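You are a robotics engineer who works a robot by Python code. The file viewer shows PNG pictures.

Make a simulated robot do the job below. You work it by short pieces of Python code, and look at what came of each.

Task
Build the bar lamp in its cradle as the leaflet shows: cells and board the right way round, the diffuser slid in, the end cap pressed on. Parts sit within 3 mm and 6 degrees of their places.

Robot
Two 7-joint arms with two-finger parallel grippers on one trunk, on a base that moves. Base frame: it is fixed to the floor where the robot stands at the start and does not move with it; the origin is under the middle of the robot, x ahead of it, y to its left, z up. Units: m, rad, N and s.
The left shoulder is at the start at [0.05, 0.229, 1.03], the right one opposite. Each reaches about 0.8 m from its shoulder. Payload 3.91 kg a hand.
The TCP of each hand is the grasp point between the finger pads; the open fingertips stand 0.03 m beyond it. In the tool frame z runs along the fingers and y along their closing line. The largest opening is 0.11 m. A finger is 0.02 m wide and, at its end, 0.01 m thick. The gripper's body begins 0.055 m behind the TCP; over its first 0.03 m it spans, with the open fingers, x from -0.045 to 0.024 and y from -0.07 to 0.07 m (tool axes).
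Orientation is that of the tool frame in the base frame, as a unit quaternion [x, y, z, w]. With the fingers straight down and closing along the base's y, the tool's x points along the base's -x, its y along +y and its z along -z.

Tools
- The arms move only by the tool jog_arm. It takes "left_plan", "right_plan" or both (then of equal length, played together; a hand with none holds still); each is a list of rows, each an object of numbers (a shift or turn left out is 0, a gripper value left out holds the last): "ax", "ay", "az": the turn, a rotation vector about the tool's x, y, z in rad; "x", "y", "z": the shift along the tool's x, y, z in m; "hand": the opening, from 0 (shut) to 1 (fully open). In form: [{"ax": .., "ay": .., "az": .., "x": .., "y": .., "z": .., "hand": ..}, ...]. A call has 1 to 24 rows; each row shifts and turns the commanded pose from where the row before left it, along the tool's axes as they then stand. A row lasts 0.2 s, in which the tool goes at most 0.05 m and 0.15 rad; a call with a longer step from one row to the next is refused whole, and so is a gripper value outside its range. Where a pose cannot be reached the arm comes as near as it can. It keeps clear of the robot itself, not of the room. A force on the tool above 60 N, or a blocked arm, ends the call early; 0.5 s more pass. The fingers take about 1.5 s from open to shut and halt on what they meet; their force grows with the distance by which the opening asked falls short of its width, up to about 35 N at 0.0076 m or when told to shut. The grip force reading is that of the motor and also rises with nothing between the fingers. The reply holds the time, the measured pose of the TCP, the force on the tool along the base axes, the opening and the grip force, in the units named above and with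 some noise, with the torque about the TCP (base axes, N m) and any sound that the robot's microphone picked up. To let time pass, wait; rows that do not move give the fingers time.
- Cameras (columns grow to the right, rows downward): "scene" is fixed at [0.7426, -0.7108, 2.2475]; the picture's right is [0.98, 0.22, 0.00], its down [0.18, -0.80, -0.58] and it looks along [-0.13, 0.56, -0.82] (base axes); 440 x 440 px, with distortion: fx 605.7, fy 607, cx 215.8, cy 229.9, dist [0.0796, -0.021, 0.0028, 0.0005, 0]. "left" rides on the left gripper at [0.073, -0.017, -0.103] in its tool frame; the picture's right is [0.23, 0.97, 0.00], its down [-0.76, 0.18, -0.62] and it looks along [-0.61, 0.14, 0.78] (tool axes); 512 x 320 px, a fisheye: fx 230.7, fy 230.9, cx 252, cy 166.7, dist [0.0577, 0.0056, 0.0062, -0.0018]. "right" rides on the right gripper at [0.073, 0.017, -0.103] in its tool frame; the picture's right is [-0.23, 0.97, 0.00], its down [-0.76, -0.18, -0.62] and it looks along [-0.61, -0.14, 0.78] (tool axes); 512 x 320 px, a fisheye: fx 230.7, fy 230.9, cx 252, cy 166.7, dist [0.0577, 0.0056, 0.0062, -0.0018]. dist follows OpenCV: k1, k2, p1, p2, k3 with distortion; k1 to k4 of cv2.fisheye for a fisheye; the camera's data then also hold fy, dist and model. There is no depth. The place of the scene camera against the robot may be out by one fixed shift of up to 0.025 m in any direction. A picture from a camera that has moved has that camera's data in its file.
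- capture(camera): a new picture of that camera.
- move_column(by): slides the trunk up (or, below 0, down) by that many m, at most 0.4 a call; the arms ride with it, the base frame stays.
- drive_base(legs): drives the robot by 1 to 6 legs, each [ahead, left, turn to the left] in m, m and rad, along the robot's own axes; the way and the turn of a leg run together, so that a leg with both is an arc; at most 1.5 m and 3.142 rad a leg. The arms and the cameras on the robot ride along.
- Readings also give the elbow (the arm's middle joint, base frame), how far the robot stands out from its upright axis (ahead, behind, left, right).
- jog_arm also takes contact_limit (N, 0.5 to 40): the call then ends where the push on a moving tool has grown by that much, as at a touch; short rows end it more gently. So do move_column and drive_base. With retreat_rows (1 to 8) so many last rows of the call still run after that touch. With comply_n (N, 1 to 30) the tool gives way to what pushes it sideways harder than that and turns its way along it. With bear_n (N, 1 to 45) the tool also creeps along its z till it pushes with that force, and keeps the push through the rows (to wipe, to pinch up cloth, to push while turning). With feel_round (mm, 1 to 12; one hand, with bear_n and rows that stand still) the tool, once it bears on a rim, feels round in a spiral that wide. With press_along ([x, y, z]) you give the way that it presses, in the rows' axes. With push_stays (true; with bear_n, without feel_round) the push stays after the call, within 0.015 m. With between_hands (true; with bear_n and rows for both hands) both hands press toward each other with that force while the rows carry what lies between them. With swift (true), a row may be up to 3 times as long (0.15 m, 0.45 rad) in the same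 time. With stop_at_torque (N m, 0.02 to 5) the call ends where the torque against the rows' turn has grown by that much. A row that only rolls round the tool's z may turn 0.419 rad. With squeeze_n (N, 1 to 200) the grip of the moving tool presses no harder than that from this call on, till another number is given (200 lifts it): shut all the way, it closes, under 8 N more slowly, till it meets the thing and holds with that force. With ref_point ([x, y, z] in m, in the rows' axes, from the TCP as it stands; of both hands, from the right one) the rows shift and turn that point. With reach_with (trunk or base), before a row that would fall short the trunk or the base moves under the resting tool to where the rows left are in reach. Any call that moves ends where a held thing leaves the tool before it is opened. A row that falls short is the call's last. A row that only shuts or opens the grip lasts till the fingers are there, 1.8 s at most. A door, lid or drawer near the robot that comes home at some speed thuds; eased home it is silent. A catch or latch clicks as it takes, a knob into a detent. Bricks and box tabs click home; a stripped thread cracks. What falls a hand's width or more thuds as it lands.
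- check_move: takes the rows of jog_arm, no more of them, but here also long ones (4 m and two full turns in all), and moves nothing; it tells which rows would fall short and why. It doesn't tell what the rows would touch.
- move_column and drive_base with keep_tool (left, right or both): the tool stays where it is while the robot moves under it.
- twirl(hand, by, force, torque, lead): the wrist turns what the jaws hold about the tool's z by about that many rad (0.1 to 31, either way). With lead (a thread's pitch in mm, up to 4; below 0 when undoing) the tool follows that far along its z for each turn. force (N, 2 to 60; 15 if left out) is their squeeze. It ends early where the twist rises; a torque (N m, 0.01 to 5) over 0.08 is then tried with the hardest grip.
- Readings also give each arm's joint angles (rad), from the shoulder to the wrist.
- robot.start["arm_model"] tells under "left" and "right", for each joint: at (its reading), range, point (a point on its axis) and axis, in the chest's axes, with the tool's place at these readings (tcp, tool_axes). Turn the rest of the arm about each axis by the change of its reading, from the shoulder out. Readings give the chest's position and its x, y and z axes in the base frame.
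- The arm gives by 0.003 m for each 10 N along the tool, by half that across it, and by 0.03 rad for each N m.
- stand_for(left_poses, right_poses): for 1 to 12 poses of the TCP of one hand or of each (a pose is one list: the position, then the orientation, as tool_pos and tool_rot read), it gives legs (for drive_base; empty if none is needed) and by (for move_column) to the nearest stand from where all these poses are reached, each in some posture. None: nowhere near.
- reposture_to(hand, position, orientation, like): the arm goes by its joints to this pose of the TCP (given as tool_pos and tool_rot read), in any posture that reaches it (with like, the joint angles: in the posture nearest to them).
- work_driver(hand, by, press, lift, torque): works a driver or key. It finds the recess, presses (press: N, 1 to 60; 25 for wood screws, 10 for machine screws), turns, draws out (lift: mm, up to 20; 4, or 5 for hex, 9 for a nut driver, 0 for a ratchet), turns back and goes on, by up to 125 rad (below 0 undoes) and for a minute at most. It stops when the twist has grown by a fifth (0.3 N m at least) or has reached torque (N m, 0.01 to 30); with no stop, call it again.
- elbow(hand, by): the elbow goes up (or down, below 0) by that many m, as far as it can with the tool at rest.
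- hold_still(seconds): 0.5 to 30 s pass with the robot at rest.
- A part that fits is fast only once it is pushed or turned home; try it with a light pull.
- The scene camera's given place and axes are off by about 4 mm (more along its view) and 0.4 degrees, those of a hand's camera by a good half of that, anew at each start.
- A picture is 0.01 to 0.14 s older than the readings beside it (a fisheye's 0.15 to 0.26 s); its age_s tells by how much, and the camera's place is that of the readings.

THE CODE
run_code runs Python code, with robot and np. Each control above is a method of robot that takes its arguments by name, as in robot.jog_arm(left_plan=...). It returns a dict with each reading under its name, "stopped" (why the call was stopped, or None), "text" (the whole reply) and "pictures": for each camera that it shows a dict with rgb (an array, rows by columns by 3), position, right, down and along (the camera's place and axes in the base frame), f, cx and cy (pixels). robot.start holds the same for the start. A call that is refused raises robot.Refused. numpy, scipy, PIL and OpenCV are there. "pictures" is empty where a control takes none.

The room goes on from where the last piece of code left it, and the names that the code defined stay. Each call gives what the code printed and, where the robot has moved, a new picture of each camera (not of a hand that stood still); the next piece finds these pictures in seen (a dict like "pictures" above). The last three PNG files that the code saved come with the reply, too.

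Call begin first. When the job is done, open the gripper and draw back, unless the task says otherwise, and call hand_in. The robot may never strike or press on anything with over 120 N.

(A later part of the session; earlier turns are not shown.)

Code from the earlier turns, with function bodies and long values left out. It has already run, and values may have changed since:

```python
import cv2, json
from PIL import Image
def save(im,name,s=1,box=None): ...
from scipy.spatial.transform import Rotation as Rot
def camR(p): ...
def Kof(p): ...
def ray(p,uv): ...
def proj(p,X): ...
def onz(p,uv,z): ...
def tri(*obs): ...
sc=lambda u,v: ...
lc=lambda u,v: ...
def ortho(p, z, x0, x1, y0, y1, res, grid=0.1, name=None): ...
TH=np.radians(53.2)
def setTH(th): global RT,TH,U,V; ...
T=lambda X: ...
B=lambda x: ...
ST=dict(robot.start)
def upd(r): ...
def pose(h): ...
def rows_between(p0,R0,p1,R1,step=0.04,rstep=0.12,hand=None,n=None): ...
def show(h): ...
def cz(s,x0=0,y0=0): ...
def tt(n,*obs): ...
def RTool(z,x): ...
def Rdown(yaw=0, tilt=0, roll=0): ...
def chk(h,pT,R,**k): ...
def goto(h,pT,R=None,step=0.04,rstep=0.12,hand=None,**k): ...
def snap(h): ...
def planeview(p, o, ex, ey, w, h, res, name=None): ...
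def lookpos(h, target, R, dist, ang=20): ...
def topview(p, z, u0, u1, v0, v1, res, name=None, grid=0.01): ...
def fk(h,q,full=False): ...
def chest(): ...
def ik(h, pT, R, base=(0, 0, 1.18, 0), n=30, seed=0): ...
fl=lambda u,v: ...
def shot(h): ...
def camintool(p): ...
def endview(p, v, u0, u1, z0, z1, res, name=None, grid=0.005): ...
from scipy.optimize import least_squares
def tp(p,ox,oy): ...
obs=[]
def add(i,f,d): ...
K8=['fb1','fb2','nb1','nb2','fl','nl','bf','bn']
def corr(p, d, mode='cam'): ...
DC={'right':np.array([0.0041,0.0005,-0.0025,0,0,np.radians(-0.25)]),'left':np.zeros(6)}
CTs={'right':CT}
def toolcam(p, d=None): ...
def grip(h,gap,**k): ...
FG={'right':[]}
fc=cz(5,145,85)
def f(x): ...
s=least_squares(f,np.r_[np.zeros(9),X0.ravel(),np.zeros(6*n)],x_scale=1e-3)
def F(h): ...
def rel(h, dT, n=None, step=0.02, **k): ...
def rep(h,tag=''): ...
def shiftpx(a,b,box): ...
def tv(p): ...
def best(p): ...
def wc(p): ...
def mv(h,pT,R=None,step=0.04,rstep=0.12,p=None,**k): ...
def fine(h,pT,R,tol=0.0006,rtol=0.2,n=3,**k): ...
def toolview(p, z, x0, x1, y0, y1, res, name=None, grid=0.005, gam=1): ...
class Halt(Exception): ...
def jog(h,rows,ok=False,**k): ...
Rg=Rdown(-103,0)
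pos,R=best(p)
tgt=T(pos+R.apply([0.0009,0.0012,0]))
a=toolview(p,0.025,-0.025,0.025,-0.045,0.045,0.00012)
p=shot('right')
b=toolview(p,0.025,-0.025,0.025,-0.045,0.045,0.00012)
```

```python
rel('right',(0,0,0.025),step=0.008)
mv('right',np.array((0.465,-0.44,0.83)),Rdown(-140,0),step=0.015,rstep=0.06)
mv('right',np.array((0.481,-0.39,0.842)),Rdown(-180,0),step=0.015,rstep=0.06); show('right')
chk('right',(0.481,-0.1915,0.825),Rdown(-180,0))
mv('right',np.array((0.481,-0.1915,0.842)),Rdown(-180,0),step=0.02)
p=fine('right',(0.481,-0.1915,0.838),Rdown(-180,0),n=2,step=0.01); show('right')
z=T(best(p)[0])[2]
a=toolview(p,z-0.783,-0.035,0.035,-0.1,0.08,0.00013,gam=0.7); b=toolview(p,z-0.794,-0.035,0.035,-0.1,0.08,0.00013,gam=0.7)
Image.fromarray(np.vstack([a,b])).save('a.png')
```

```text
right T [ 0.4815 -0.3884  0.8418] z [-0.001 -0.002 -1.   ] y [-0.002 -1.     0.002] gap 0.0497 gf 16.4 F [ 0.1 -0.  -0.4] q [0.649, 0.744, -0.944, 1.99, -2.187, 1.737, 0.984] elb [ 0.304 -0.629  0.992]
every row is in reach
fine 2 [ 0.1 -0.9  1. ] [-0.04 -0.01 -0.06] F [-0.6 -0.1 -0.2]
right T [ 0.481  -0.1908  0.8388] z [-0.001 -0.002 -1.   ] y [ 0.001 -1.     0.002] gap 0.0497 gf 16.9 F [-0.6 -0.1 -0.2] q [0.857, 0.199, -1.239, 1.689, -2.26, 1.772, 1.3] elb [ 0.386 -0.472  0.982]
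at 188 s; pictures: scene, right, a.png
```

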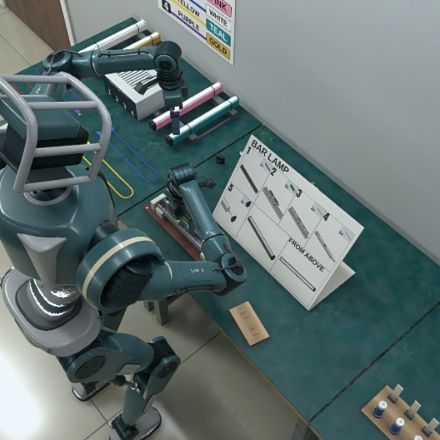

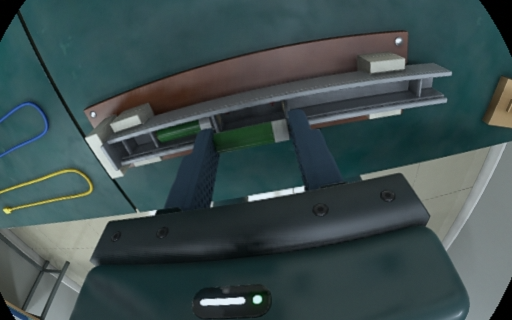

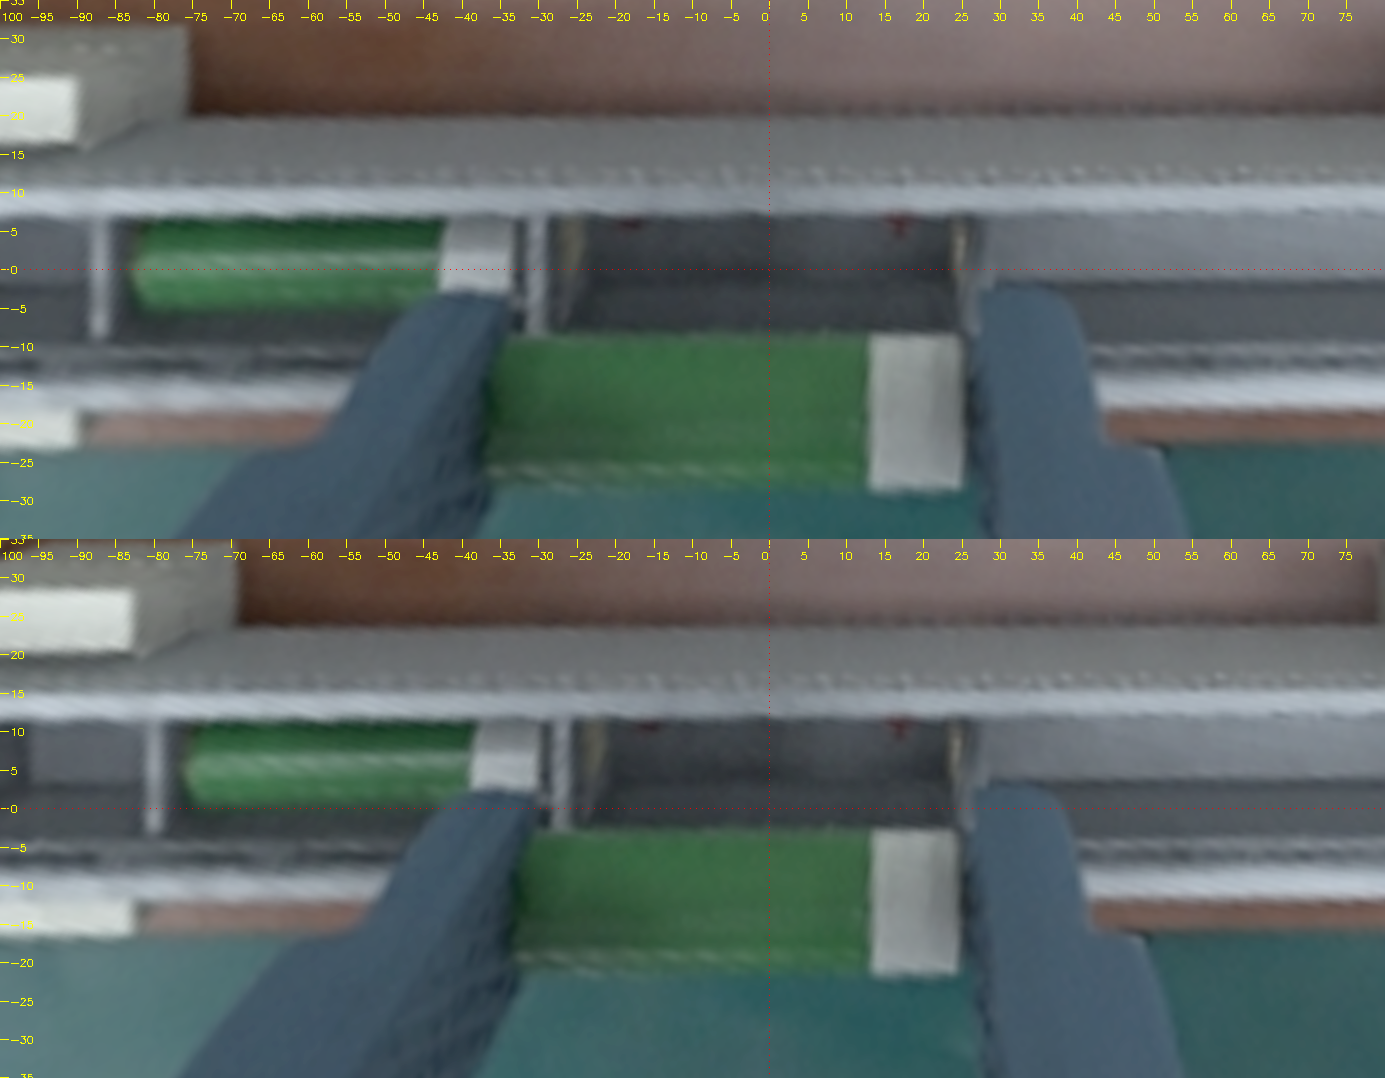

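```python
rel('right',(0.0012,0.0016,-0.009),n=4)
rel('right',(0,0,-0.004),n=4,contact_limit=2.5)
p=shot('right'); z=T(best(p)[0])[2]; print(T(best(p)[0]),F('right'))
a=toolview(p,z-0.783,-0.035,0.035,-0.1,0.08,0.00013,gam=0.7); b=toolview(p,z-0.794,-0.035,0.035,-0.1,0.08,0.00013,gam=0.7)
Image.fromarray(np.vstack([a,b])).save('a.png')
```

```text
[ 0.4822 -0.1887  0.8256] [ 0.8594 -0.481  -0.5   ]
at 191 s; pictures: scene, right, a.png
```

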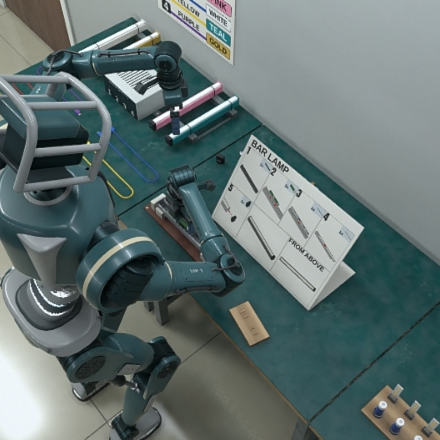

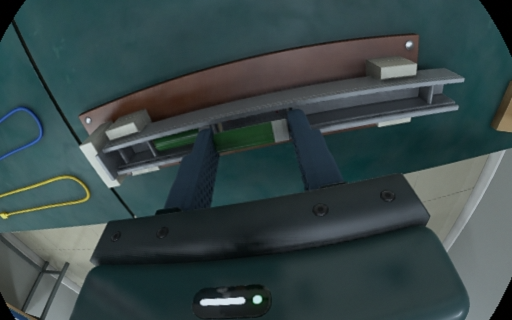

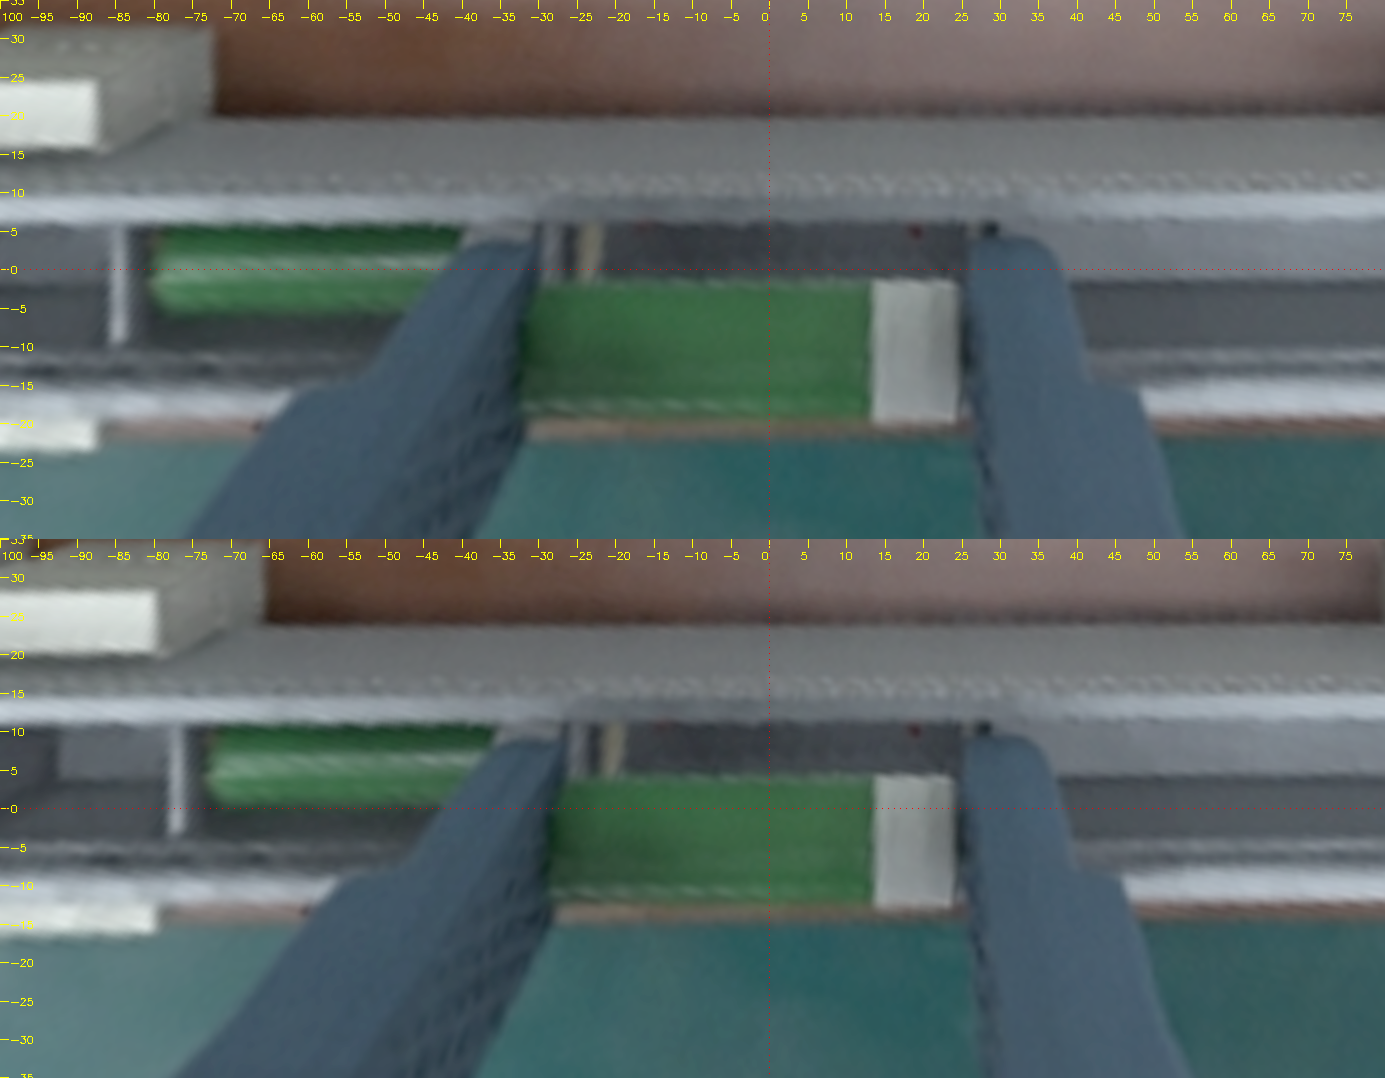

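```python
rel('right',(0.0006,0,-0.001),n=2,contact_limit=2.5)
r=jog('right',[dict(hand=0.058/0.11),{},{}],ok=True); show('right')
rel('right',(0,0,0.02),n=3)
ims=[]
for pT in((0.425,-0.17,0.845),(0.425,-0.25,0.845)):
    mv('right',np.array(pT),Rdown(-180,0)); p=shot('right'); print(T(wc(p)['position']))
    ims.append(topview(wc(p),0.779,0.45,0.515,-0.24,-0.05,0.00014))
Image.fromarray(np.vstack(ims)).save('a.png')
```

```text
right T [ 0.4812 -0.1907  0.8251] z [ 0.004  0.004 -1.   ] y [-0.002 -1.    -0.004] gap 0.0576 gf 0.0 F [ 0.1 -0.6 -0.6] q [0.841, 0.199, -1.255, 1.665, -2.281, 1.731, 1.286] elb [ 0.382 -0.472  0.978]
[ 0.5006 -0.1862  0.9504]
[ 0.5017 -0.2683  0.9499]
at 198 s; pictures: scene, right, a.png
```

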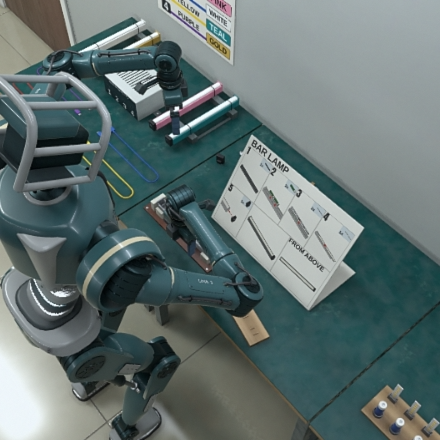

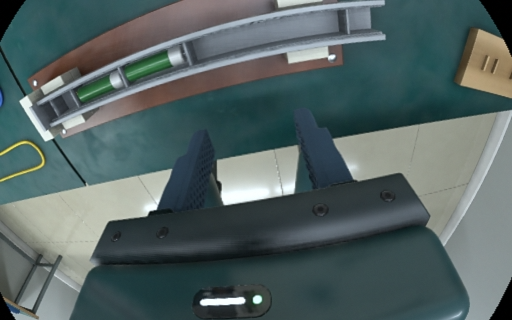

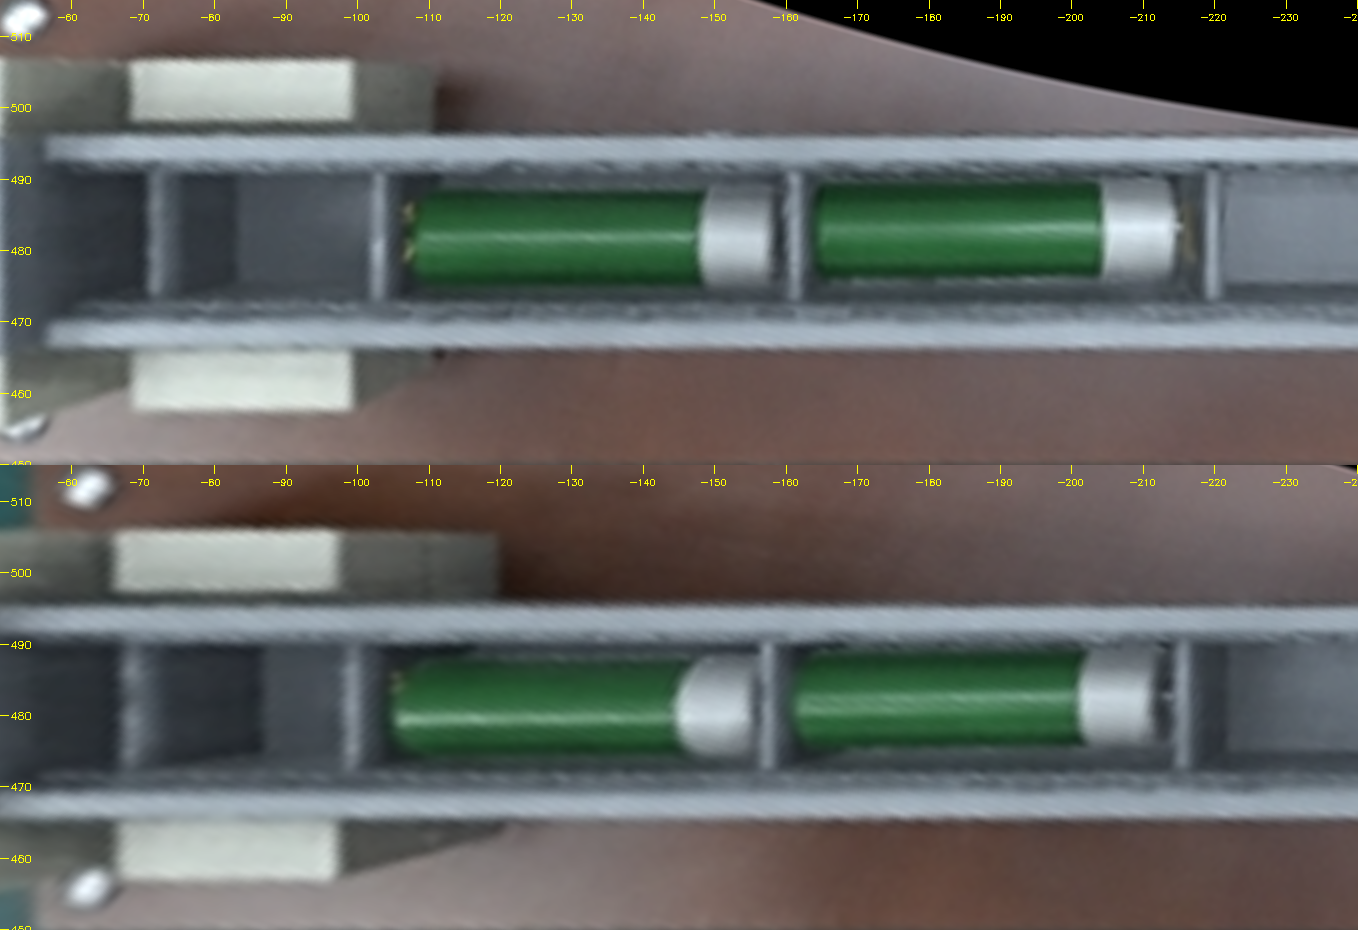

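```python
mv('right',np.array((0.42,-0.45,0.90)),Rdown(-140,0))
mv('right',np.array((0.36,-0.62,0.98)),Rdown(-100,0)); show('right')
CTs['left']=(np.array([0.073,-0.017,-0.103]),Rot.from_matrix(np.array([[0.23,0.97,0],[-0.76,0.18,-0.62],[-0.61,0.14,0.78]]).T))
show('left')
goto('left',np.array((0.50,-0.15,0.95)),Rdown(-20,0))
LC=[]
for pT,R in (((0.52,-0.31,0.85),Rdown(0,0)),((0.485,-0.33,0.84),Rdown(-45,0)),((0.485,-0.34,0.84),Rdown(-90,0)),((0.47,-0.31,0.84),Rdown(-135,0)),((0.45,-0.31,0.84),Rdown(-180,0))):
    r=chk('left',pT,R)
    if 'every row' not in r['text']: continue
    goto('left',np.array(pT),R); p=shot('left'); LC.append(p); print(*camintool(p)); show('left')
```

```text
right T [ 0.3594 -0.6215  0.9783] z [ 0.005  0.005 -1.   ] y [ 0.984 -0.178  0.004] gap 0.0576 gf 0.2 F [-0.8  0.3  0.3] q [1.018, 1.897, -1.154, 2.306, -1.517, 1.37, -0.953] elb [ 0.086 -0.726  1.224]
left T [ 0.5982 -0.0005  1.0482] z [ 0.004  0.002 -1.   ] y [0.497 0.868 0.004] gap 0.1102 gf 0.0 F [-0.6 -0.2  0. ] q [1.492, 0.691, -1.262, 1.597, 1.508, -1.829, 0.368] elb [0.398 0.212 1.161]
 err mm [-0.5  0.9 -0.9] deg [0.2  0.28 0.15]
every row is in reach
 err mm [ 1.1 -2.6 -0.6] deg [-0.1  -0.2  -0.12]
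[  72.5028  -19.1689 -104.5541] [-32.3783 -25.6939  73.7147]
left T [ 0.5214 -0.3123  0.8496] z [ 0.007 -0.004 -1.   ] y [ 0.004  1.    -0.004] gap 0.1102 gf 0.0 F [-0.3 -0.5  0.4] q [1.162, -0.11, -1.501, 1.222, 1.145, -1.531, 1.323] elb [ 0.434 -0.022  1.059]
every row is in reach
 err mm [0.3 1.1 1.4] deg [ 0.33  0.14 -0.29]
[  72.8768  -17.0701 -102.0594] [-32.4781 -25.7998  73.7839]
left T [ 0.4855 -0.3292  0.8414] z [-0.001  0.004 -1.   ] y [0.708 0.706 0.002] gap 0.1102 gf 0.1 F [-0.2 -0.2  0.3] q [1.185, -0.143, -1.606, 1.279, 1.199, -1.491, 0.661] elb [ 0.43  -0.035  1.064]
every row is in reach
 err mm [-2.   1.2 -0.2] deg [-0.14  0.07 -0.03]
[  72.4939  -15.6016 -102.9806] [-32.6059 -25.7134  73.8828]
left T [ 0.4828 -0.3389  0.8396] z [-0.003 -0.003 -1.   ] y [ 1.     0.001 -0.003] gap 0.1102 gf 0.1 F [-0.5 -0.2  0.6] q [1.234, -0.178, -1.669, 1.244, 1.269, -1.431, -0.11] elb [ 0.434 -0.047  1.075]
every row is in reach
 err mm [ 0.9  0.9 -0.1] deg [ 0.01  0.11 -0.09]
[  72.1932  -16.5961 -103.2708] [-32.5979 -25.6514  73.7986]
left T [ 0.4712 -0.309   0.8401] z [-0.004 -0.002 -1.   ] y [ 0.708 -0.706 -0.002] gap 0.1102 gf 0.0 F [-0.4  0.7  1. ] q [1.279, -0.079, -1.733, 1.408, 1.304, -1.389, -0.82] elb [ 0.44  -0.017  1.089]
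every row is in reach
 err mm [ 0.9 -2.1 -0.4] deg [-0.05 -0.36 -0.38]
[  72.716   -17.1561 -101.9672] [-32.6022 -25.7932  73.7579]
left T [ 0.451  -0.3122  0.8398] z [ 0.007  0.001 -1.   ] y [-0.002 -1.    -0.001] gap 0.1102 gf 0.0 F [ 0.1  0.3 -0.1] q [1.309, -0.087, -1.785, 1.478, 1.316, -1.363, -1.524] elb [ 0.442 -0.018  1.097]
at 215 s; pictures: scene, right, left
```

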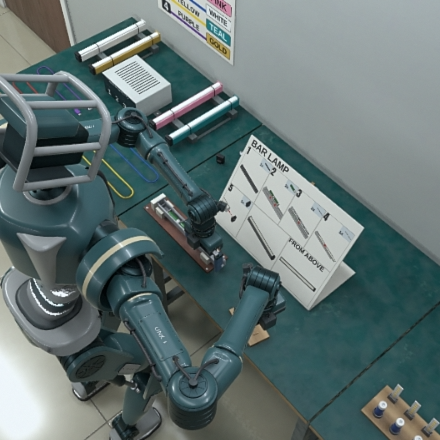

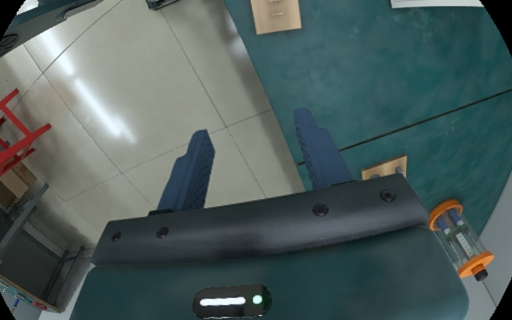

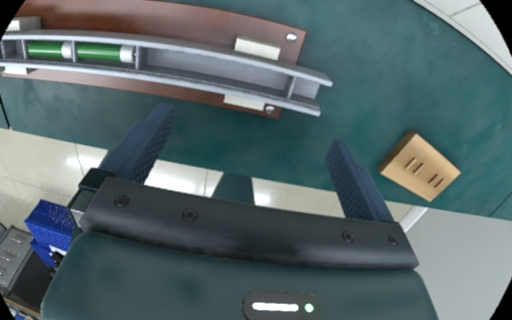

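```python
CTs['left']=(np.mean([camintool(p)[0] for p in LC],0)/1000,Rot.concatenate([p['tR'].inv()*Rot.from_matrix(camR(p)) for p in LC]).mean()); print(CTs['left'][0])
goto('left',np.array((0.46,-0.20,0.92)),Rdown(-90,0))
goto('left',np.array((0.62,-0.06,0.92)),Rdown(0,0))
FG['left']=[]; ims=[]
for g in (0.11,0.07,0.03,0.0):
    grip('left',g); p=shot('left'); p['gap']=ST['left_finger_gap']; FG['left'].append(p); print(p['gap'])
    q=toolcam(p); im=cv2.resize(p['rgb'][85:185,145:375],None,fx=5,fy=5,interpolation=cv2.INTER_CUBIC)
    im=np.clip((im/255.)**0.6*300,0,255).astype(np.uint8)
    for sy in(-1,1):
        for x in(-0.01,0,0.01):
            uv=(proj(q,(x,sy*p['gap']/2,0.03))-(145,85)+.5)*5-.5
            cv2.circle(im,(int(uv[0]),int(uv[1])),2,(255,0,0),-1)
    ims.append(im)
Image.fromarray(np.vstack(ims[:2])).save('a.png');Image.fromarray(np.vstack(ims[2:])).save('b.png')
ims=[topview(p,0.785,0.44,0.53,-0.375,-0.275,0.0002) for p in LC]; ims.append(ims[0]*0)
Image.fromarray(np.vstack([np.hstack(ims[:3]),np.hstack(ims[3:])])).save('c.png')
```

```text
[ 0.0726 -0.0171 -0.103 ]
 err mm [-1.2  0.2  0.1] deg [-0.11 -0.04  0.18]
 err mm [ 2.8 -0.5 -0.9] deg [0.   0.51 0.03]
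0.1102
0.07
0.0302
0.0
at 226 s; pictures: scene, left, a.png, b.png, c.png
```

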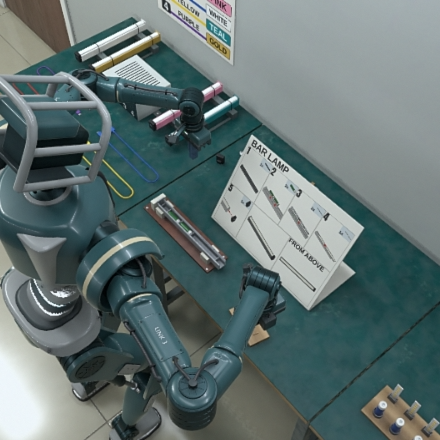

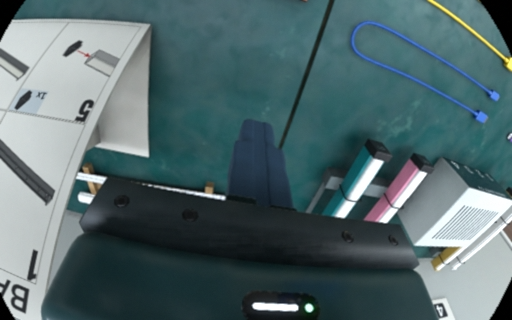

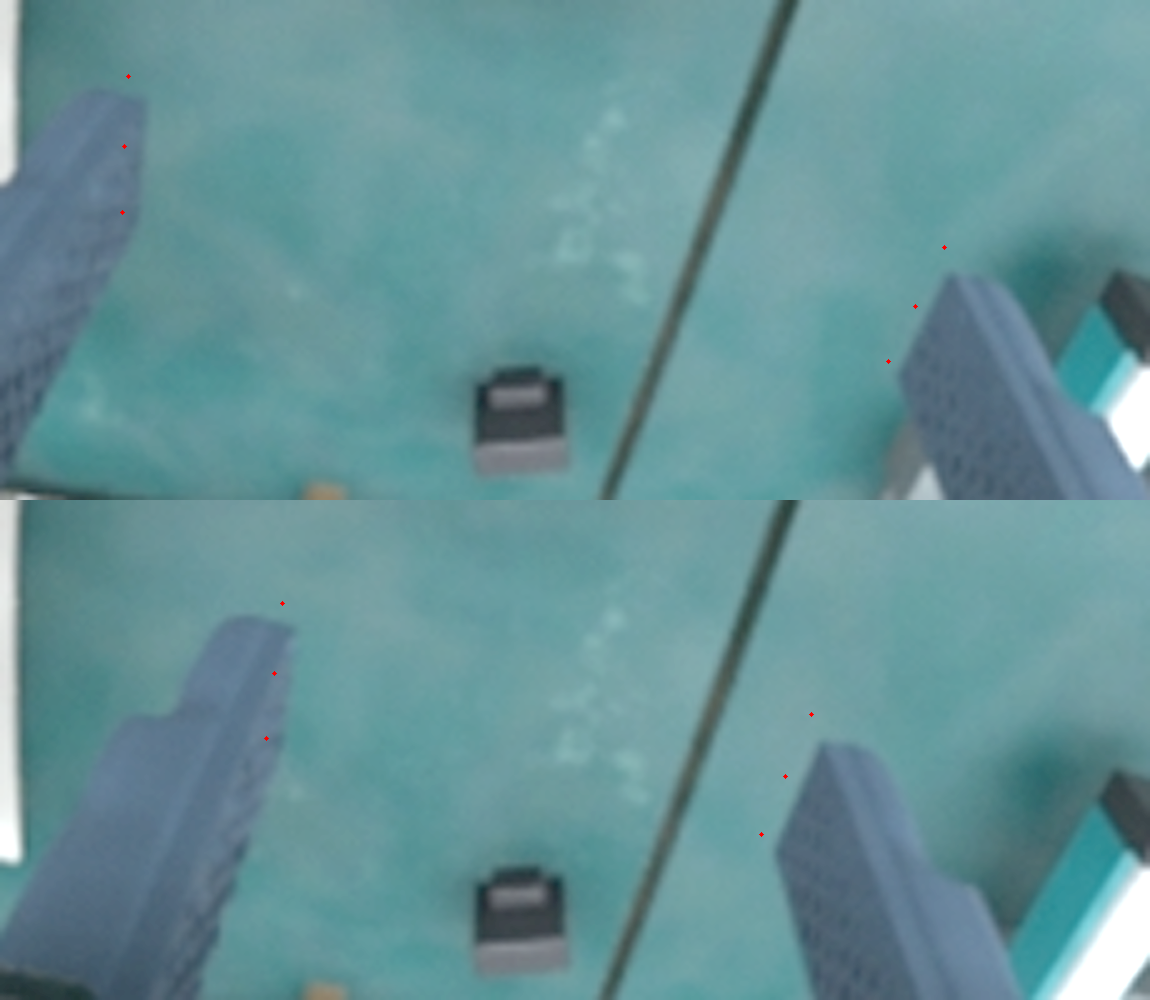

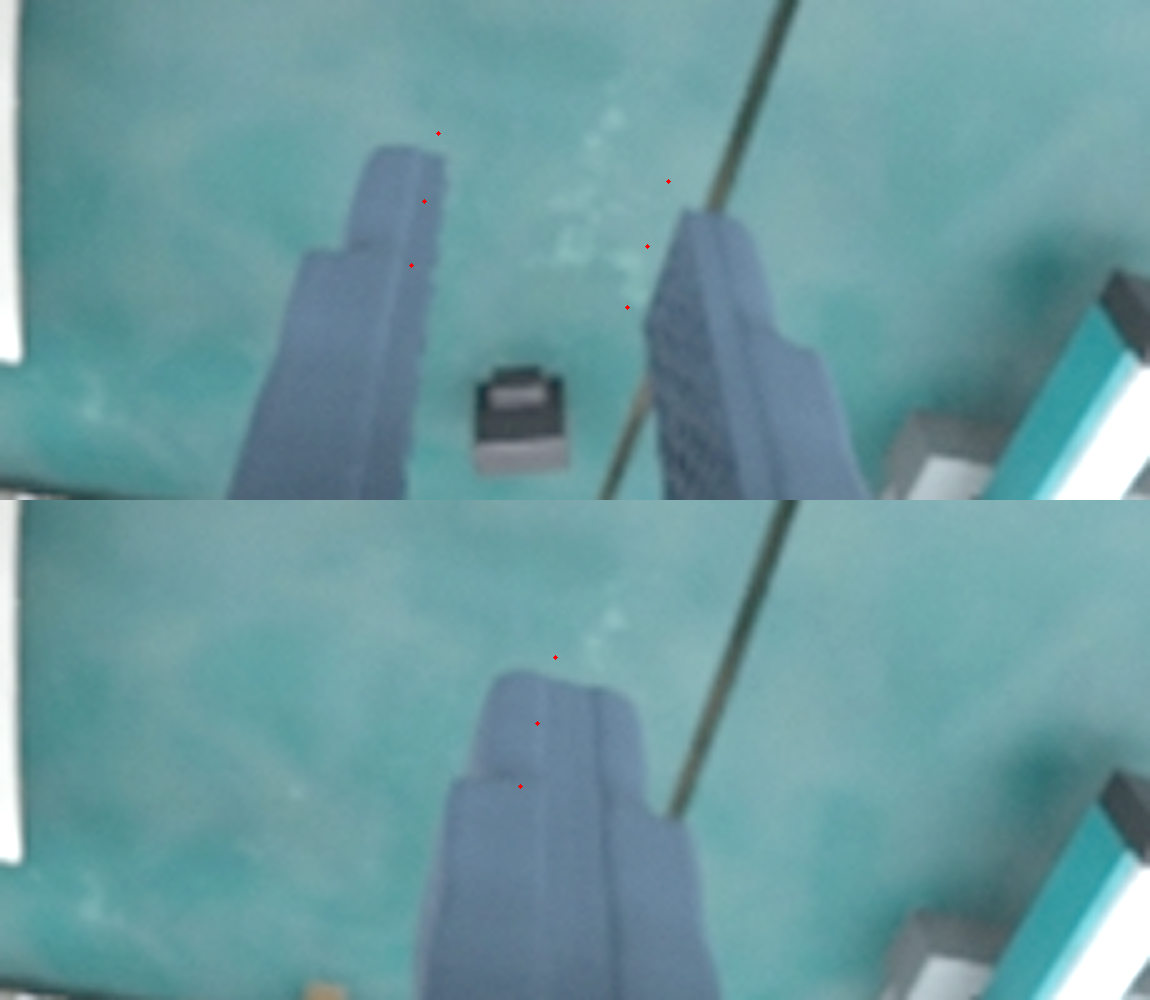

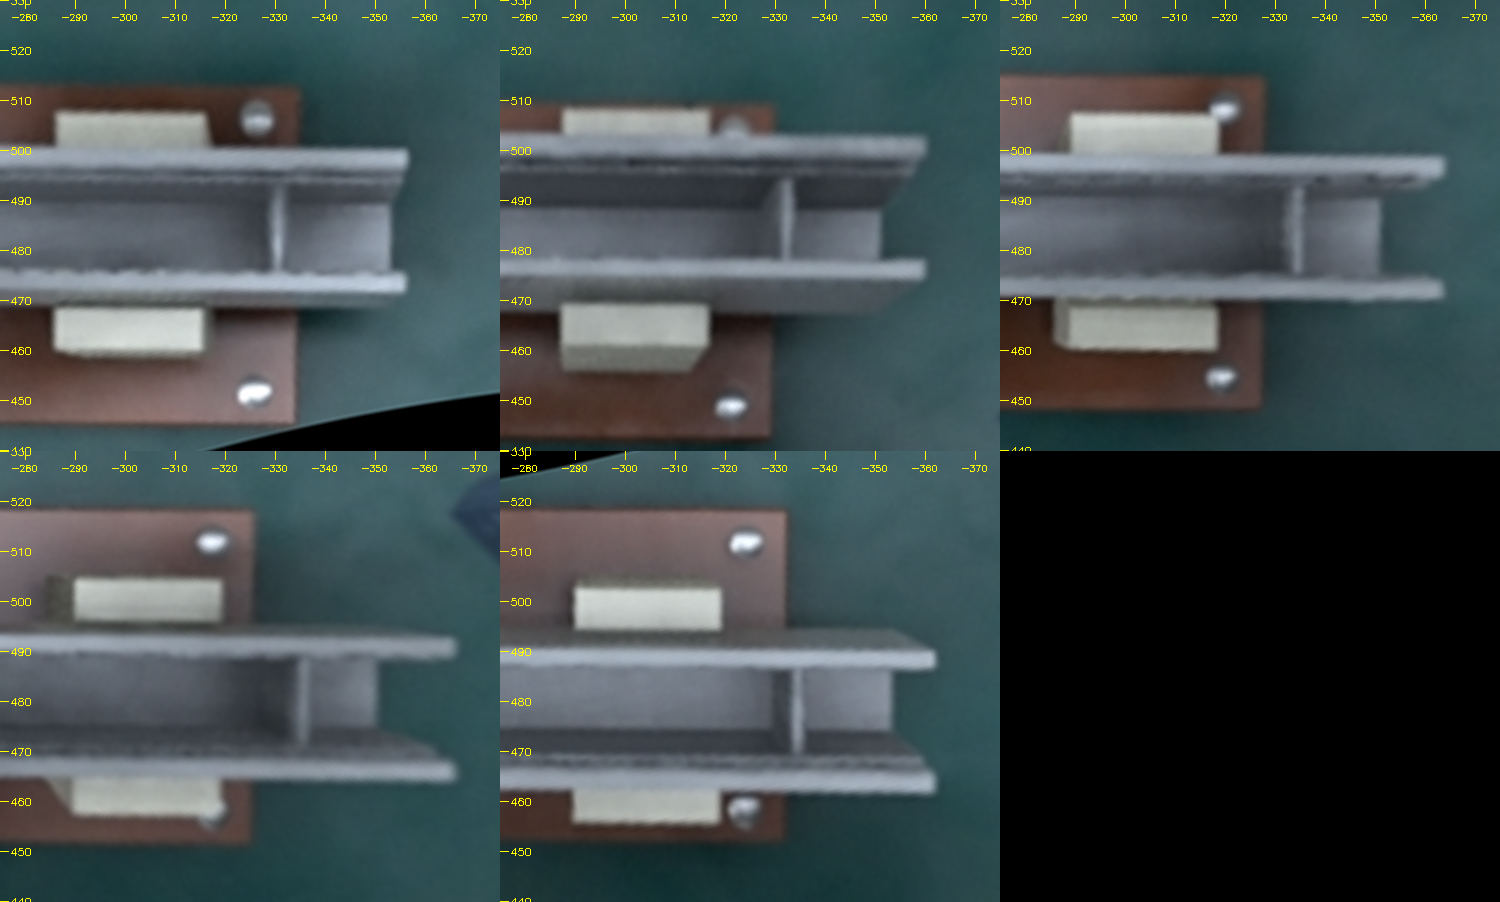

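```python
XR=s.x[9:33].reshape(-1,3).copy(); FP=s.x[6:9].copy()
obsR=obs; obs=[]
add(0,tp(LC[0],0,0),dict(zip(K8,[(55,113),(206,114),(54,350),(204,350),(408,150),(406,292),(300,88),(295,423)])))
add(1,tp(LC[1],500,0),dict(zip(K8,[(563,109),(711,109),(561,345),(709,346),(926,137),(925,279),(775,104),(772,438)])))
add(2,tp(LC[2],1000,0),dict(zip(K8,[(1071,114),(1219,114),(1069,349),(1217,350),(1445,156),(1444,299),(1265,76),(1262,409)])))
add(3,tp(LC[3],0,450),dict(zip(K8,[(75,578),(222,579),(73,815),(221,816),(456,638),(455,781),(255,510),(252,843)])))
add(4,tp(LC[4],500,450),dict(zip(K8,[(574,588),(721,589),(573,822),(721,823),(936,651),(935,793),(787,510),(785,841)])))
FOL=[(0.1102,-1,1,(147,100)),(0.1102,-1,-1,(137,225)),(0.1102,1,1,(951,273)),(0.1102,1,-1,(899,377)),(0.07,-1,1,(297,128)),(0.07,1,1,(824,241)),(0.07,1,-1,(776,350)),(0.0302,-1,1,(447,155)),(0.0302,1,1,(684,210)),(0.0302,1,-1,(644,323))]
def wcd(p,d):
    old=DC[p['h']]; DC[p['h']]=d; q=wc(p); DC[p['h']]=old; return q
def f(x):
    d=x[:6]; X=XR+x[6:9]; e=x[9:].reshape(-1,6)
    cs=[wcd(p,d+e[i]) for i,p in enumerate(LC)]
    q=toolcam(LC[0],d)
    rf=np.concatenate([proj(q,(sx*(0.01+FP[1]),sy*(g/2+FP[2]),0.03+FP[0]))-fc(*uv) for g,sy,sx,uv in FOL])/0.4
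    return np.r_[np.concatenate([proj(cs[i],B(X[K8.index(k)]))-uv for i,k,uv in obs])/0.3,rf,x[:3]/0.003,x[3:6]/0.005,x[6:9]/0.001,(e[:,:3]/0.0005).ravel(),(e[:,3:]/0.0015).ravel()]
sl=least_squares(f,np.zeros(9+6*len(LC)),x_scale=1e-3)
print(sl.cost,sl.x[:3]*1000,np.degrees(sl.x[3:6]),sl.x[6:9]*1000)
print((sl.x[9:].reshape(-1,6)*1000).round(2)); print((sl.fun[2*len(obs):2*len(obs)+20]*0.4).round(2))
DC['left']=sl.x[:6].copy()
toolview(FG['left'][2],0.03,-0.03,0.03,-0.04,0.04,0.0001,'a.png',gam=0.6)
# reach study
for base in ((0.2,-0.2,1.1,0),(0.15,-0.1,1.1,-30),(0.15,0.0,1.1,-45),(0.17,-0.1,1.1,-45),(0.12,-0.1,1.1,-60)):
    for nm,pT,R in (('board',(0.836,-0.16,0.795),Rdown(-88,0)),('diff',(0.888,-0.14,0.795),Rdown(-88,0))):
        o=ik('left',pT,R,base,n=8)
        print(base,nm,len(o),*( [round(o[0][0],2),o[0][1].round(2),o[0][2].round(3)] if o else []))
```

```text
24.563897919201377 [ 2.9104 -2.4384 -1.6185] [ 0.2206  0.1566 -0.2448] [-0.4586 -0.3498  0.0241]
[[-0.01  0.74  0.03 -0.63 -0.05 -0.66]
 [ 0.42 -0.1   0.14  0.52  0.78 -0.3 ]
 [-0.46  0.42  0.08 -0.32 -0.7   0.1 ]
 [-0.15  0.67  0.05 -1.19 -0.12 -0.71]
 [-0.32 -0.16 -0.31 -0.29 -0.44  0.49]]
[-0.57 -0.02  0.07 -0.16  0.07 -0.02  0.02 -0.09 -0.33 -0.14 -0.24 -0.02
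 -0.02  0.01  0.03  0.43  0.17 -0.3   0.18 -0.06]
(0.2, -0.2, 1.1, 0) board 0
(0.2, -0.2, 1.1, 0) diff 0
(0.15, -0.1, 1.1, -30) board 0
(0.15, -0.1, 1.1, -30) diff 0
(0.15, 0.0, 1.1, -45) board 1 0.02 [ 1.69  0.49 -2.54  0.79 -0.77  1.06  2.42] [0.641 0.026 1.118]
(0.15, 0.0, 1.1, -45) diff 0
(0.17, -0.1, 1.1, -45) board 3 0.22 [ 0.71  0.73 -0.38  1.25 -2.33  1.79  2.45] [0.628 0.05  0.933]
(0.17, -0.1, 1.1, -45) diff 4 0.56 [ 1.56  0.91 -2.    0.97 -1.31  1.2   2.4 ] [0.677 0.048 1.088]
(0.12, -0.1, 1.1, -60) board 4 0.45 [ 1.68  0.28  2.12  1.22 -1.9  -1.08 -1.88] [ 0.578 -0.232  1.121]
(0.12, -0.1, 1.1, -60) diff 3 0.38 [ 1.64  0.49  2.18  0.89 -2.06 -1.13 -1.74] [ 0.615 -0.179  1.106]
at 226 s; pictures: a.png
```

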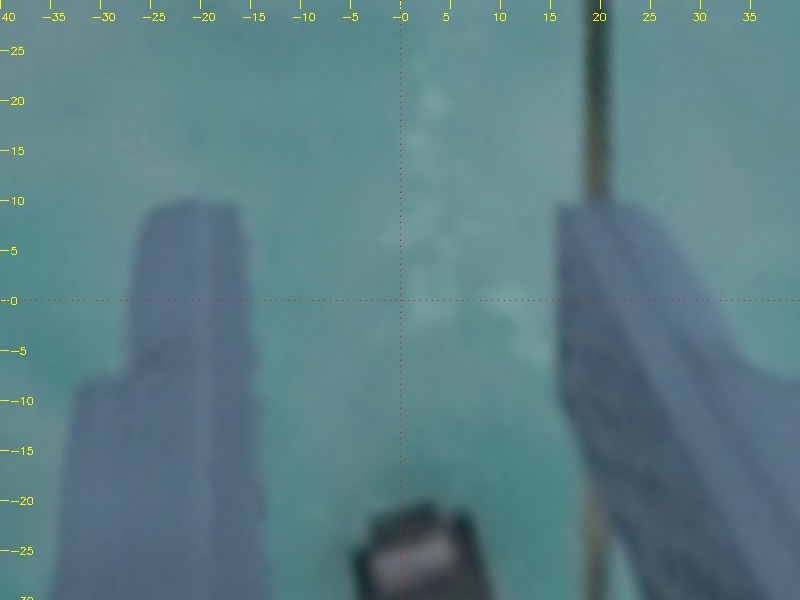

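```python
def base():
    x,y,th=ST['robot x, y, heading']; c=T(ST['chest position']); return c[0],c[1],np.degrees(th-TH)
def drive_to(u,v,hd,**k):
    u0,v0,h0=base(); a=np.radians(h0); d=np.array([u-u0,v-v0]); loc=np.array([[np.cos(a),np.sin(a)],[-np.sin(a),np.cos(a)]])@d
    legs=[]
    if np.linalg.norm(loc)>0.003: legs.append([float(loc[0]),float(loc[1]),0])
    if abs(hd-h0)>0.5: legs.append([0,0,float(np.radians(hd-h0))])
    r=upd(robot.drive_base(legs=legs,**k)); print(r['stopped'],np.round(base(),3),r['stands out'])
    if r['stopped']: raise Halt(r['stopped'])
    return r
grip('left',0.05)
mv('left',np.array((0.47,0.08,1.0)),Rdown(-40,0)); show('left')
drive_to(0.03,-0.05,0)
drive_to(0.03,-0.05,-68)
show('left'); show('right')
```

```text
left T [0.4686 0.0811 0.9989] z [ 0.001  0.001 -1.   ] y [0.644 0.765 0.002] gap 0.0503 gf 0.0 F [-0.2 -0.2  0.1] q [1.438, 1.206, -1.386, 2.155, 1.564, -1.648, 0.244] elb [0.279 0.312 1.166]
None [ 0.032 -0.05   0.142] [0.425, 0.295, 0.575, 0.593]
None [  0.032  -0.049 -67.696] [0.425, 0.295, 0.575, 0.592]
left T [ 0.432  -0.2854  0.9999] z [-0.001  0.004 -1.   ] y [ 0.952 -0.306 -0.002] gap 0.0503 gf 0.1 F [-0.1  0.3 -0.1] q [1.438, 1.203, -1.388, 2.154, 1.564, -1.651, 0.248] elb [ 0.573 -0.021  1.166]
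right T [-0.2598 -0.4492  0.9784] z [ 0.  0. -1.] y [ 0.209 -0.978  0.   ] gap 0.0576 gf 0.1 F [-0.8 -0.4 -0.3] q [1.066, 1.887, -1.206, 2.306, -1.536, 1.379, -0.948] elb [-0.462 -0.235  1.225]
at 235 s; pictures: scene, right, left
```

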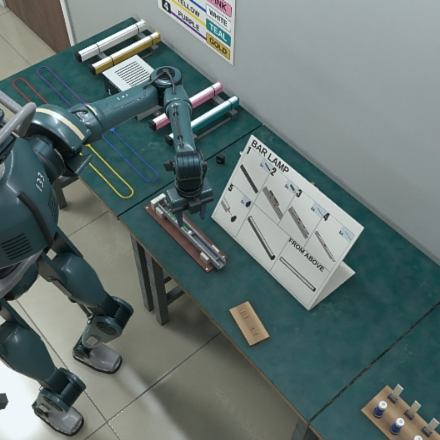

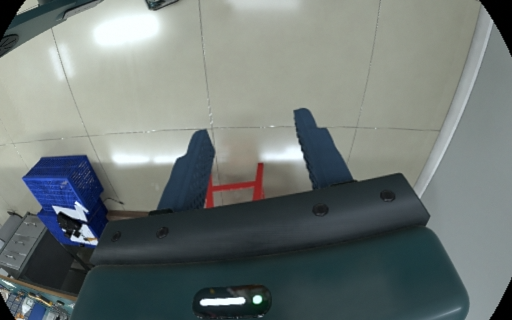

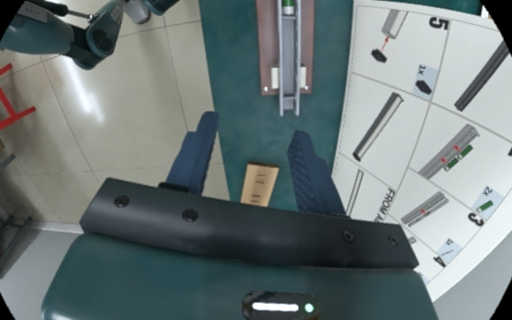

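```python
mv('left',np.array((0.40,-0.30,1.0)),Rdown(-185,0))
HP=[]
for pT in ((0.36,-0.30,1.0),(0.26,-0.33,0.95)):
    R=Rdown(-255,15); r=chk('left',pT,R)
    mv('left',np.array(pT),R); p=shot('left'); HP.append(p); show('left'); print(T(wc(p)['position']))
save(HP[0]['rgb'][:220][::-1,::-1],'a.png',2.5); save(HP[1]['rgb'][:220][::-1,::-1],'b.png',2.5)
```

```text
every row is in reach
left T [ 0.3601 -0.3002  1.0008] z [-0.069  0.253 -0.965] y [-0.967 -0.256  0.002] gap 0.0503 gf 0.0 F [ 0.4  0.2 -1.3] q [1.438, 0.909, -1.386, 2.028, 1.759, -1.819, -2.124] elb [ 0.555 -0.109  1.152]
[ 0.4044 -0.3923  1.0822]
every row is in reach
left T [ 0.2607 -0.3286  0.95  ] z [-0.061  0.248 -0.967] y [-0.966 -0.257 -0.005] gap 0.0503 gf 0.1 F [ 0.4  0.8 -0.5] q [1.356, 0.6, -1.477, 1.974, 1.641, -1.703, -1.89] elb [ 0.51  -0.192  1.123]
[ 0.3044 -0.4214  1.0319]
at 244 s; pictures: scene, left, a.png, b.png
```

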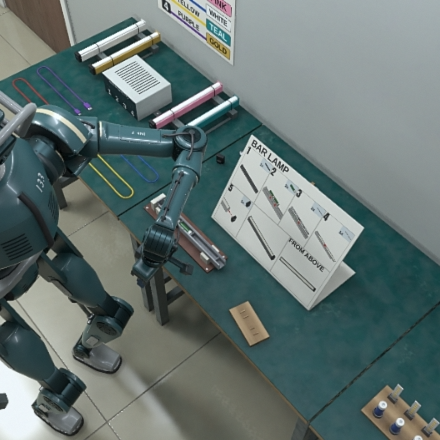

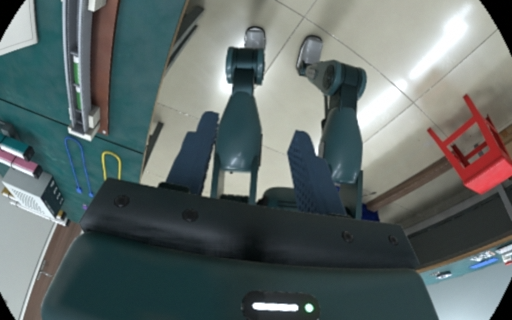

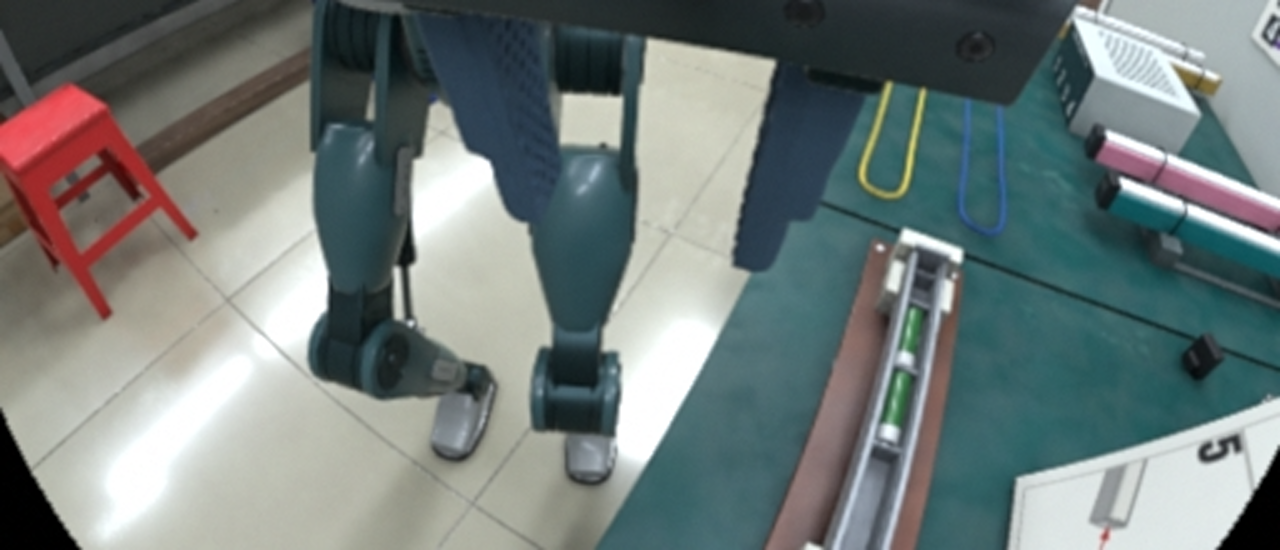

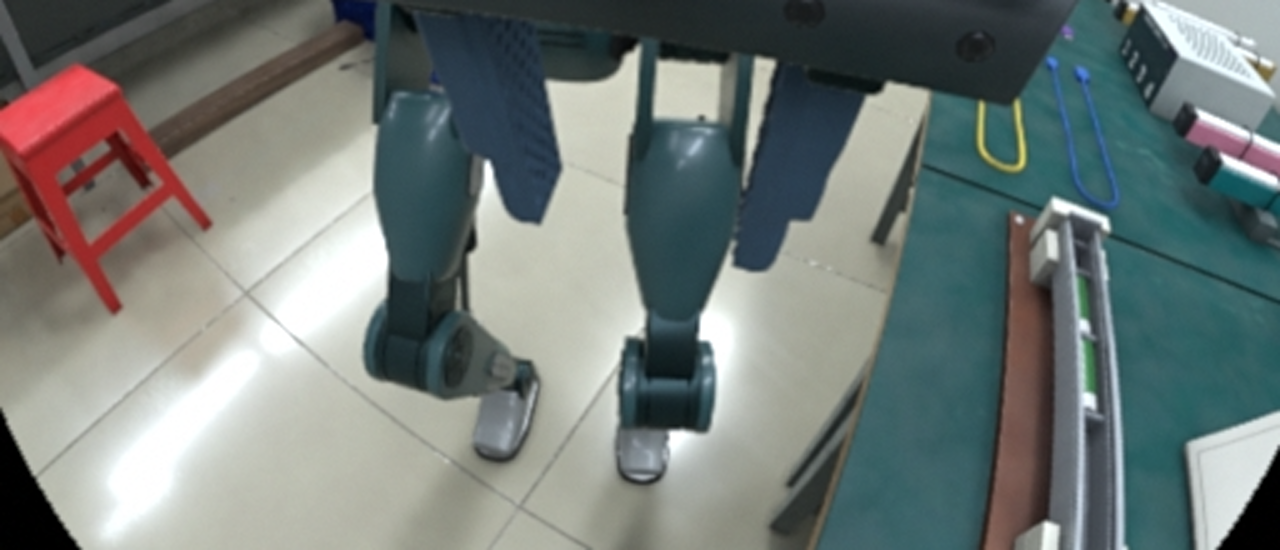

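```python
hf=lambda u,v:(511-lc(u,v)[0],219-lc(u,v)[1])
A,Bq=wc(HP[0]),wc(HP[1])
for n,a,b in (('thigh top stud',(605,147),(702,119)),('thigh outer',(636,180),(742,160)),('knee outer',(620,392),(716,388)),('knee front',(575,432),(668,430)),('toe',(590,484),(642,484))):
    tt(n,(A,hf(*a)),(Bq,hf(*b)))
print('leg feet',T(onz(Bq,[hf(778,533),hf(792,488)],0)))
print('edge',T(onz(Bq,[hf(925,160),hf(818,545)],0.75)))
for base_ in ((0.11,-0.05,1.18,-68),(0.11,-0.05,1.10,-68),(0.11,-0.1,1.10,-68)):
    for nm,pT,R in (('board',(0.836,-0.17,0.795),Rdown(-88,0)),('board2',(0.836,-0.17,0.795),Rdown(-268,0)),('diff',(0.888,-0.11,0.795),Rdown(-88,0))):
        o=ik('left',pT,R,base_,n=10); o=[x for x in o if x[1][5]<0 and abs(x[1][2])<2.0 and x[1][4]>0] or o
        print(base_,nm,len(o),*( [round(o[0][0],2),o[0][1].round(2),o[0][2].round(3)] if o else []))
```

```text
thigh top stud [0.1551 0.0282 0.6951] [array([0.1, 0.6]), array([-0.1, -0.6])]
thigh outer [0.2087 0.002  0.6882] [array([-0.1, -0.6]), array([0.1, 0.7])]
knee outer [ 0.2656 -0.1217  0.4966] [array([ 0. , -0.4]), array([0. , 0.4])]
knee front [ 0.2411 -0.1768  0.4704] [array([-0. ,  0.1]), array([ 0. , -0.2])]
toe [ 0.1951 -0.0873 -0.0008] [array([-0.,  0.]), array([ 0., -0.])]
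leg feet [[ 0.444  -0.0619  0.    ]
 [ 0.4377  0.0267  0.    ]]
edge [[ 0.3668  0.0102  0.75  ]
 [ 0.3624 -0.321   0.75  ]]
(0.11, -0.05, 1.18, -68) board 1 0.43 [ 0.31  0.87  0.15  0.99  0.73 -1.58 -0.87] [0.592 0.005 0.997]
(0.11, -0.05, 1.18, -68) board2 3 0.64 [ 1.12  0.32  1.69  0.99  1.95  1.37 -1.72] [ 0.545 -0.207  1.052]
(0.11, -0.05, 1.18, -68) diff 1 0.49 [ 0.45  0.9   0.29  0.67  0.58 -1.52 -1.16] [ 0.606 -0.01   1.018]
(0.11, -0.05, 1.1, -68) board 2 0.6 [ 0.5   1.34 -0.6   1.16  1.42 -1.41 -0.63] [0.639 0.051 1.036]
(0.11, -0.05, 1.1, -68) board2 1 0.48 [ 1.33  1.41 -1.69  1.16  1.68 -1.23  2.52] [0.647 0.042 1.082]
(0.11, -0.05, 1.1, -68) diff 2 0.67 [ 0.74  1.39 -0.94  0.89  1.59 -1.34 -0.89] [0.642 0.049 1.054]
(0.11, -0.1, 1.1, -68) board 2 0.76 [ 0.3   1.52 -0.63  1.24  1.64 -1.25 -0.67] [0.636 0.034 1.08 ]
(0.11, -0.1, 1.1, -68) board2 1 0.54 [ 1.48  1.54 -1.87  1.24  1.7  -1.2   2.47] [0.638 0.03  1.092]
(0.11, -0.1, 1.1, -68) diff 1 0.24 [ 0.25  0.97  0.55  0.95  0.59 -1.77 -1.18] [ 0.605 -0.016  0.943]
at 244 s; pictures: none, as the robot has not moved
```

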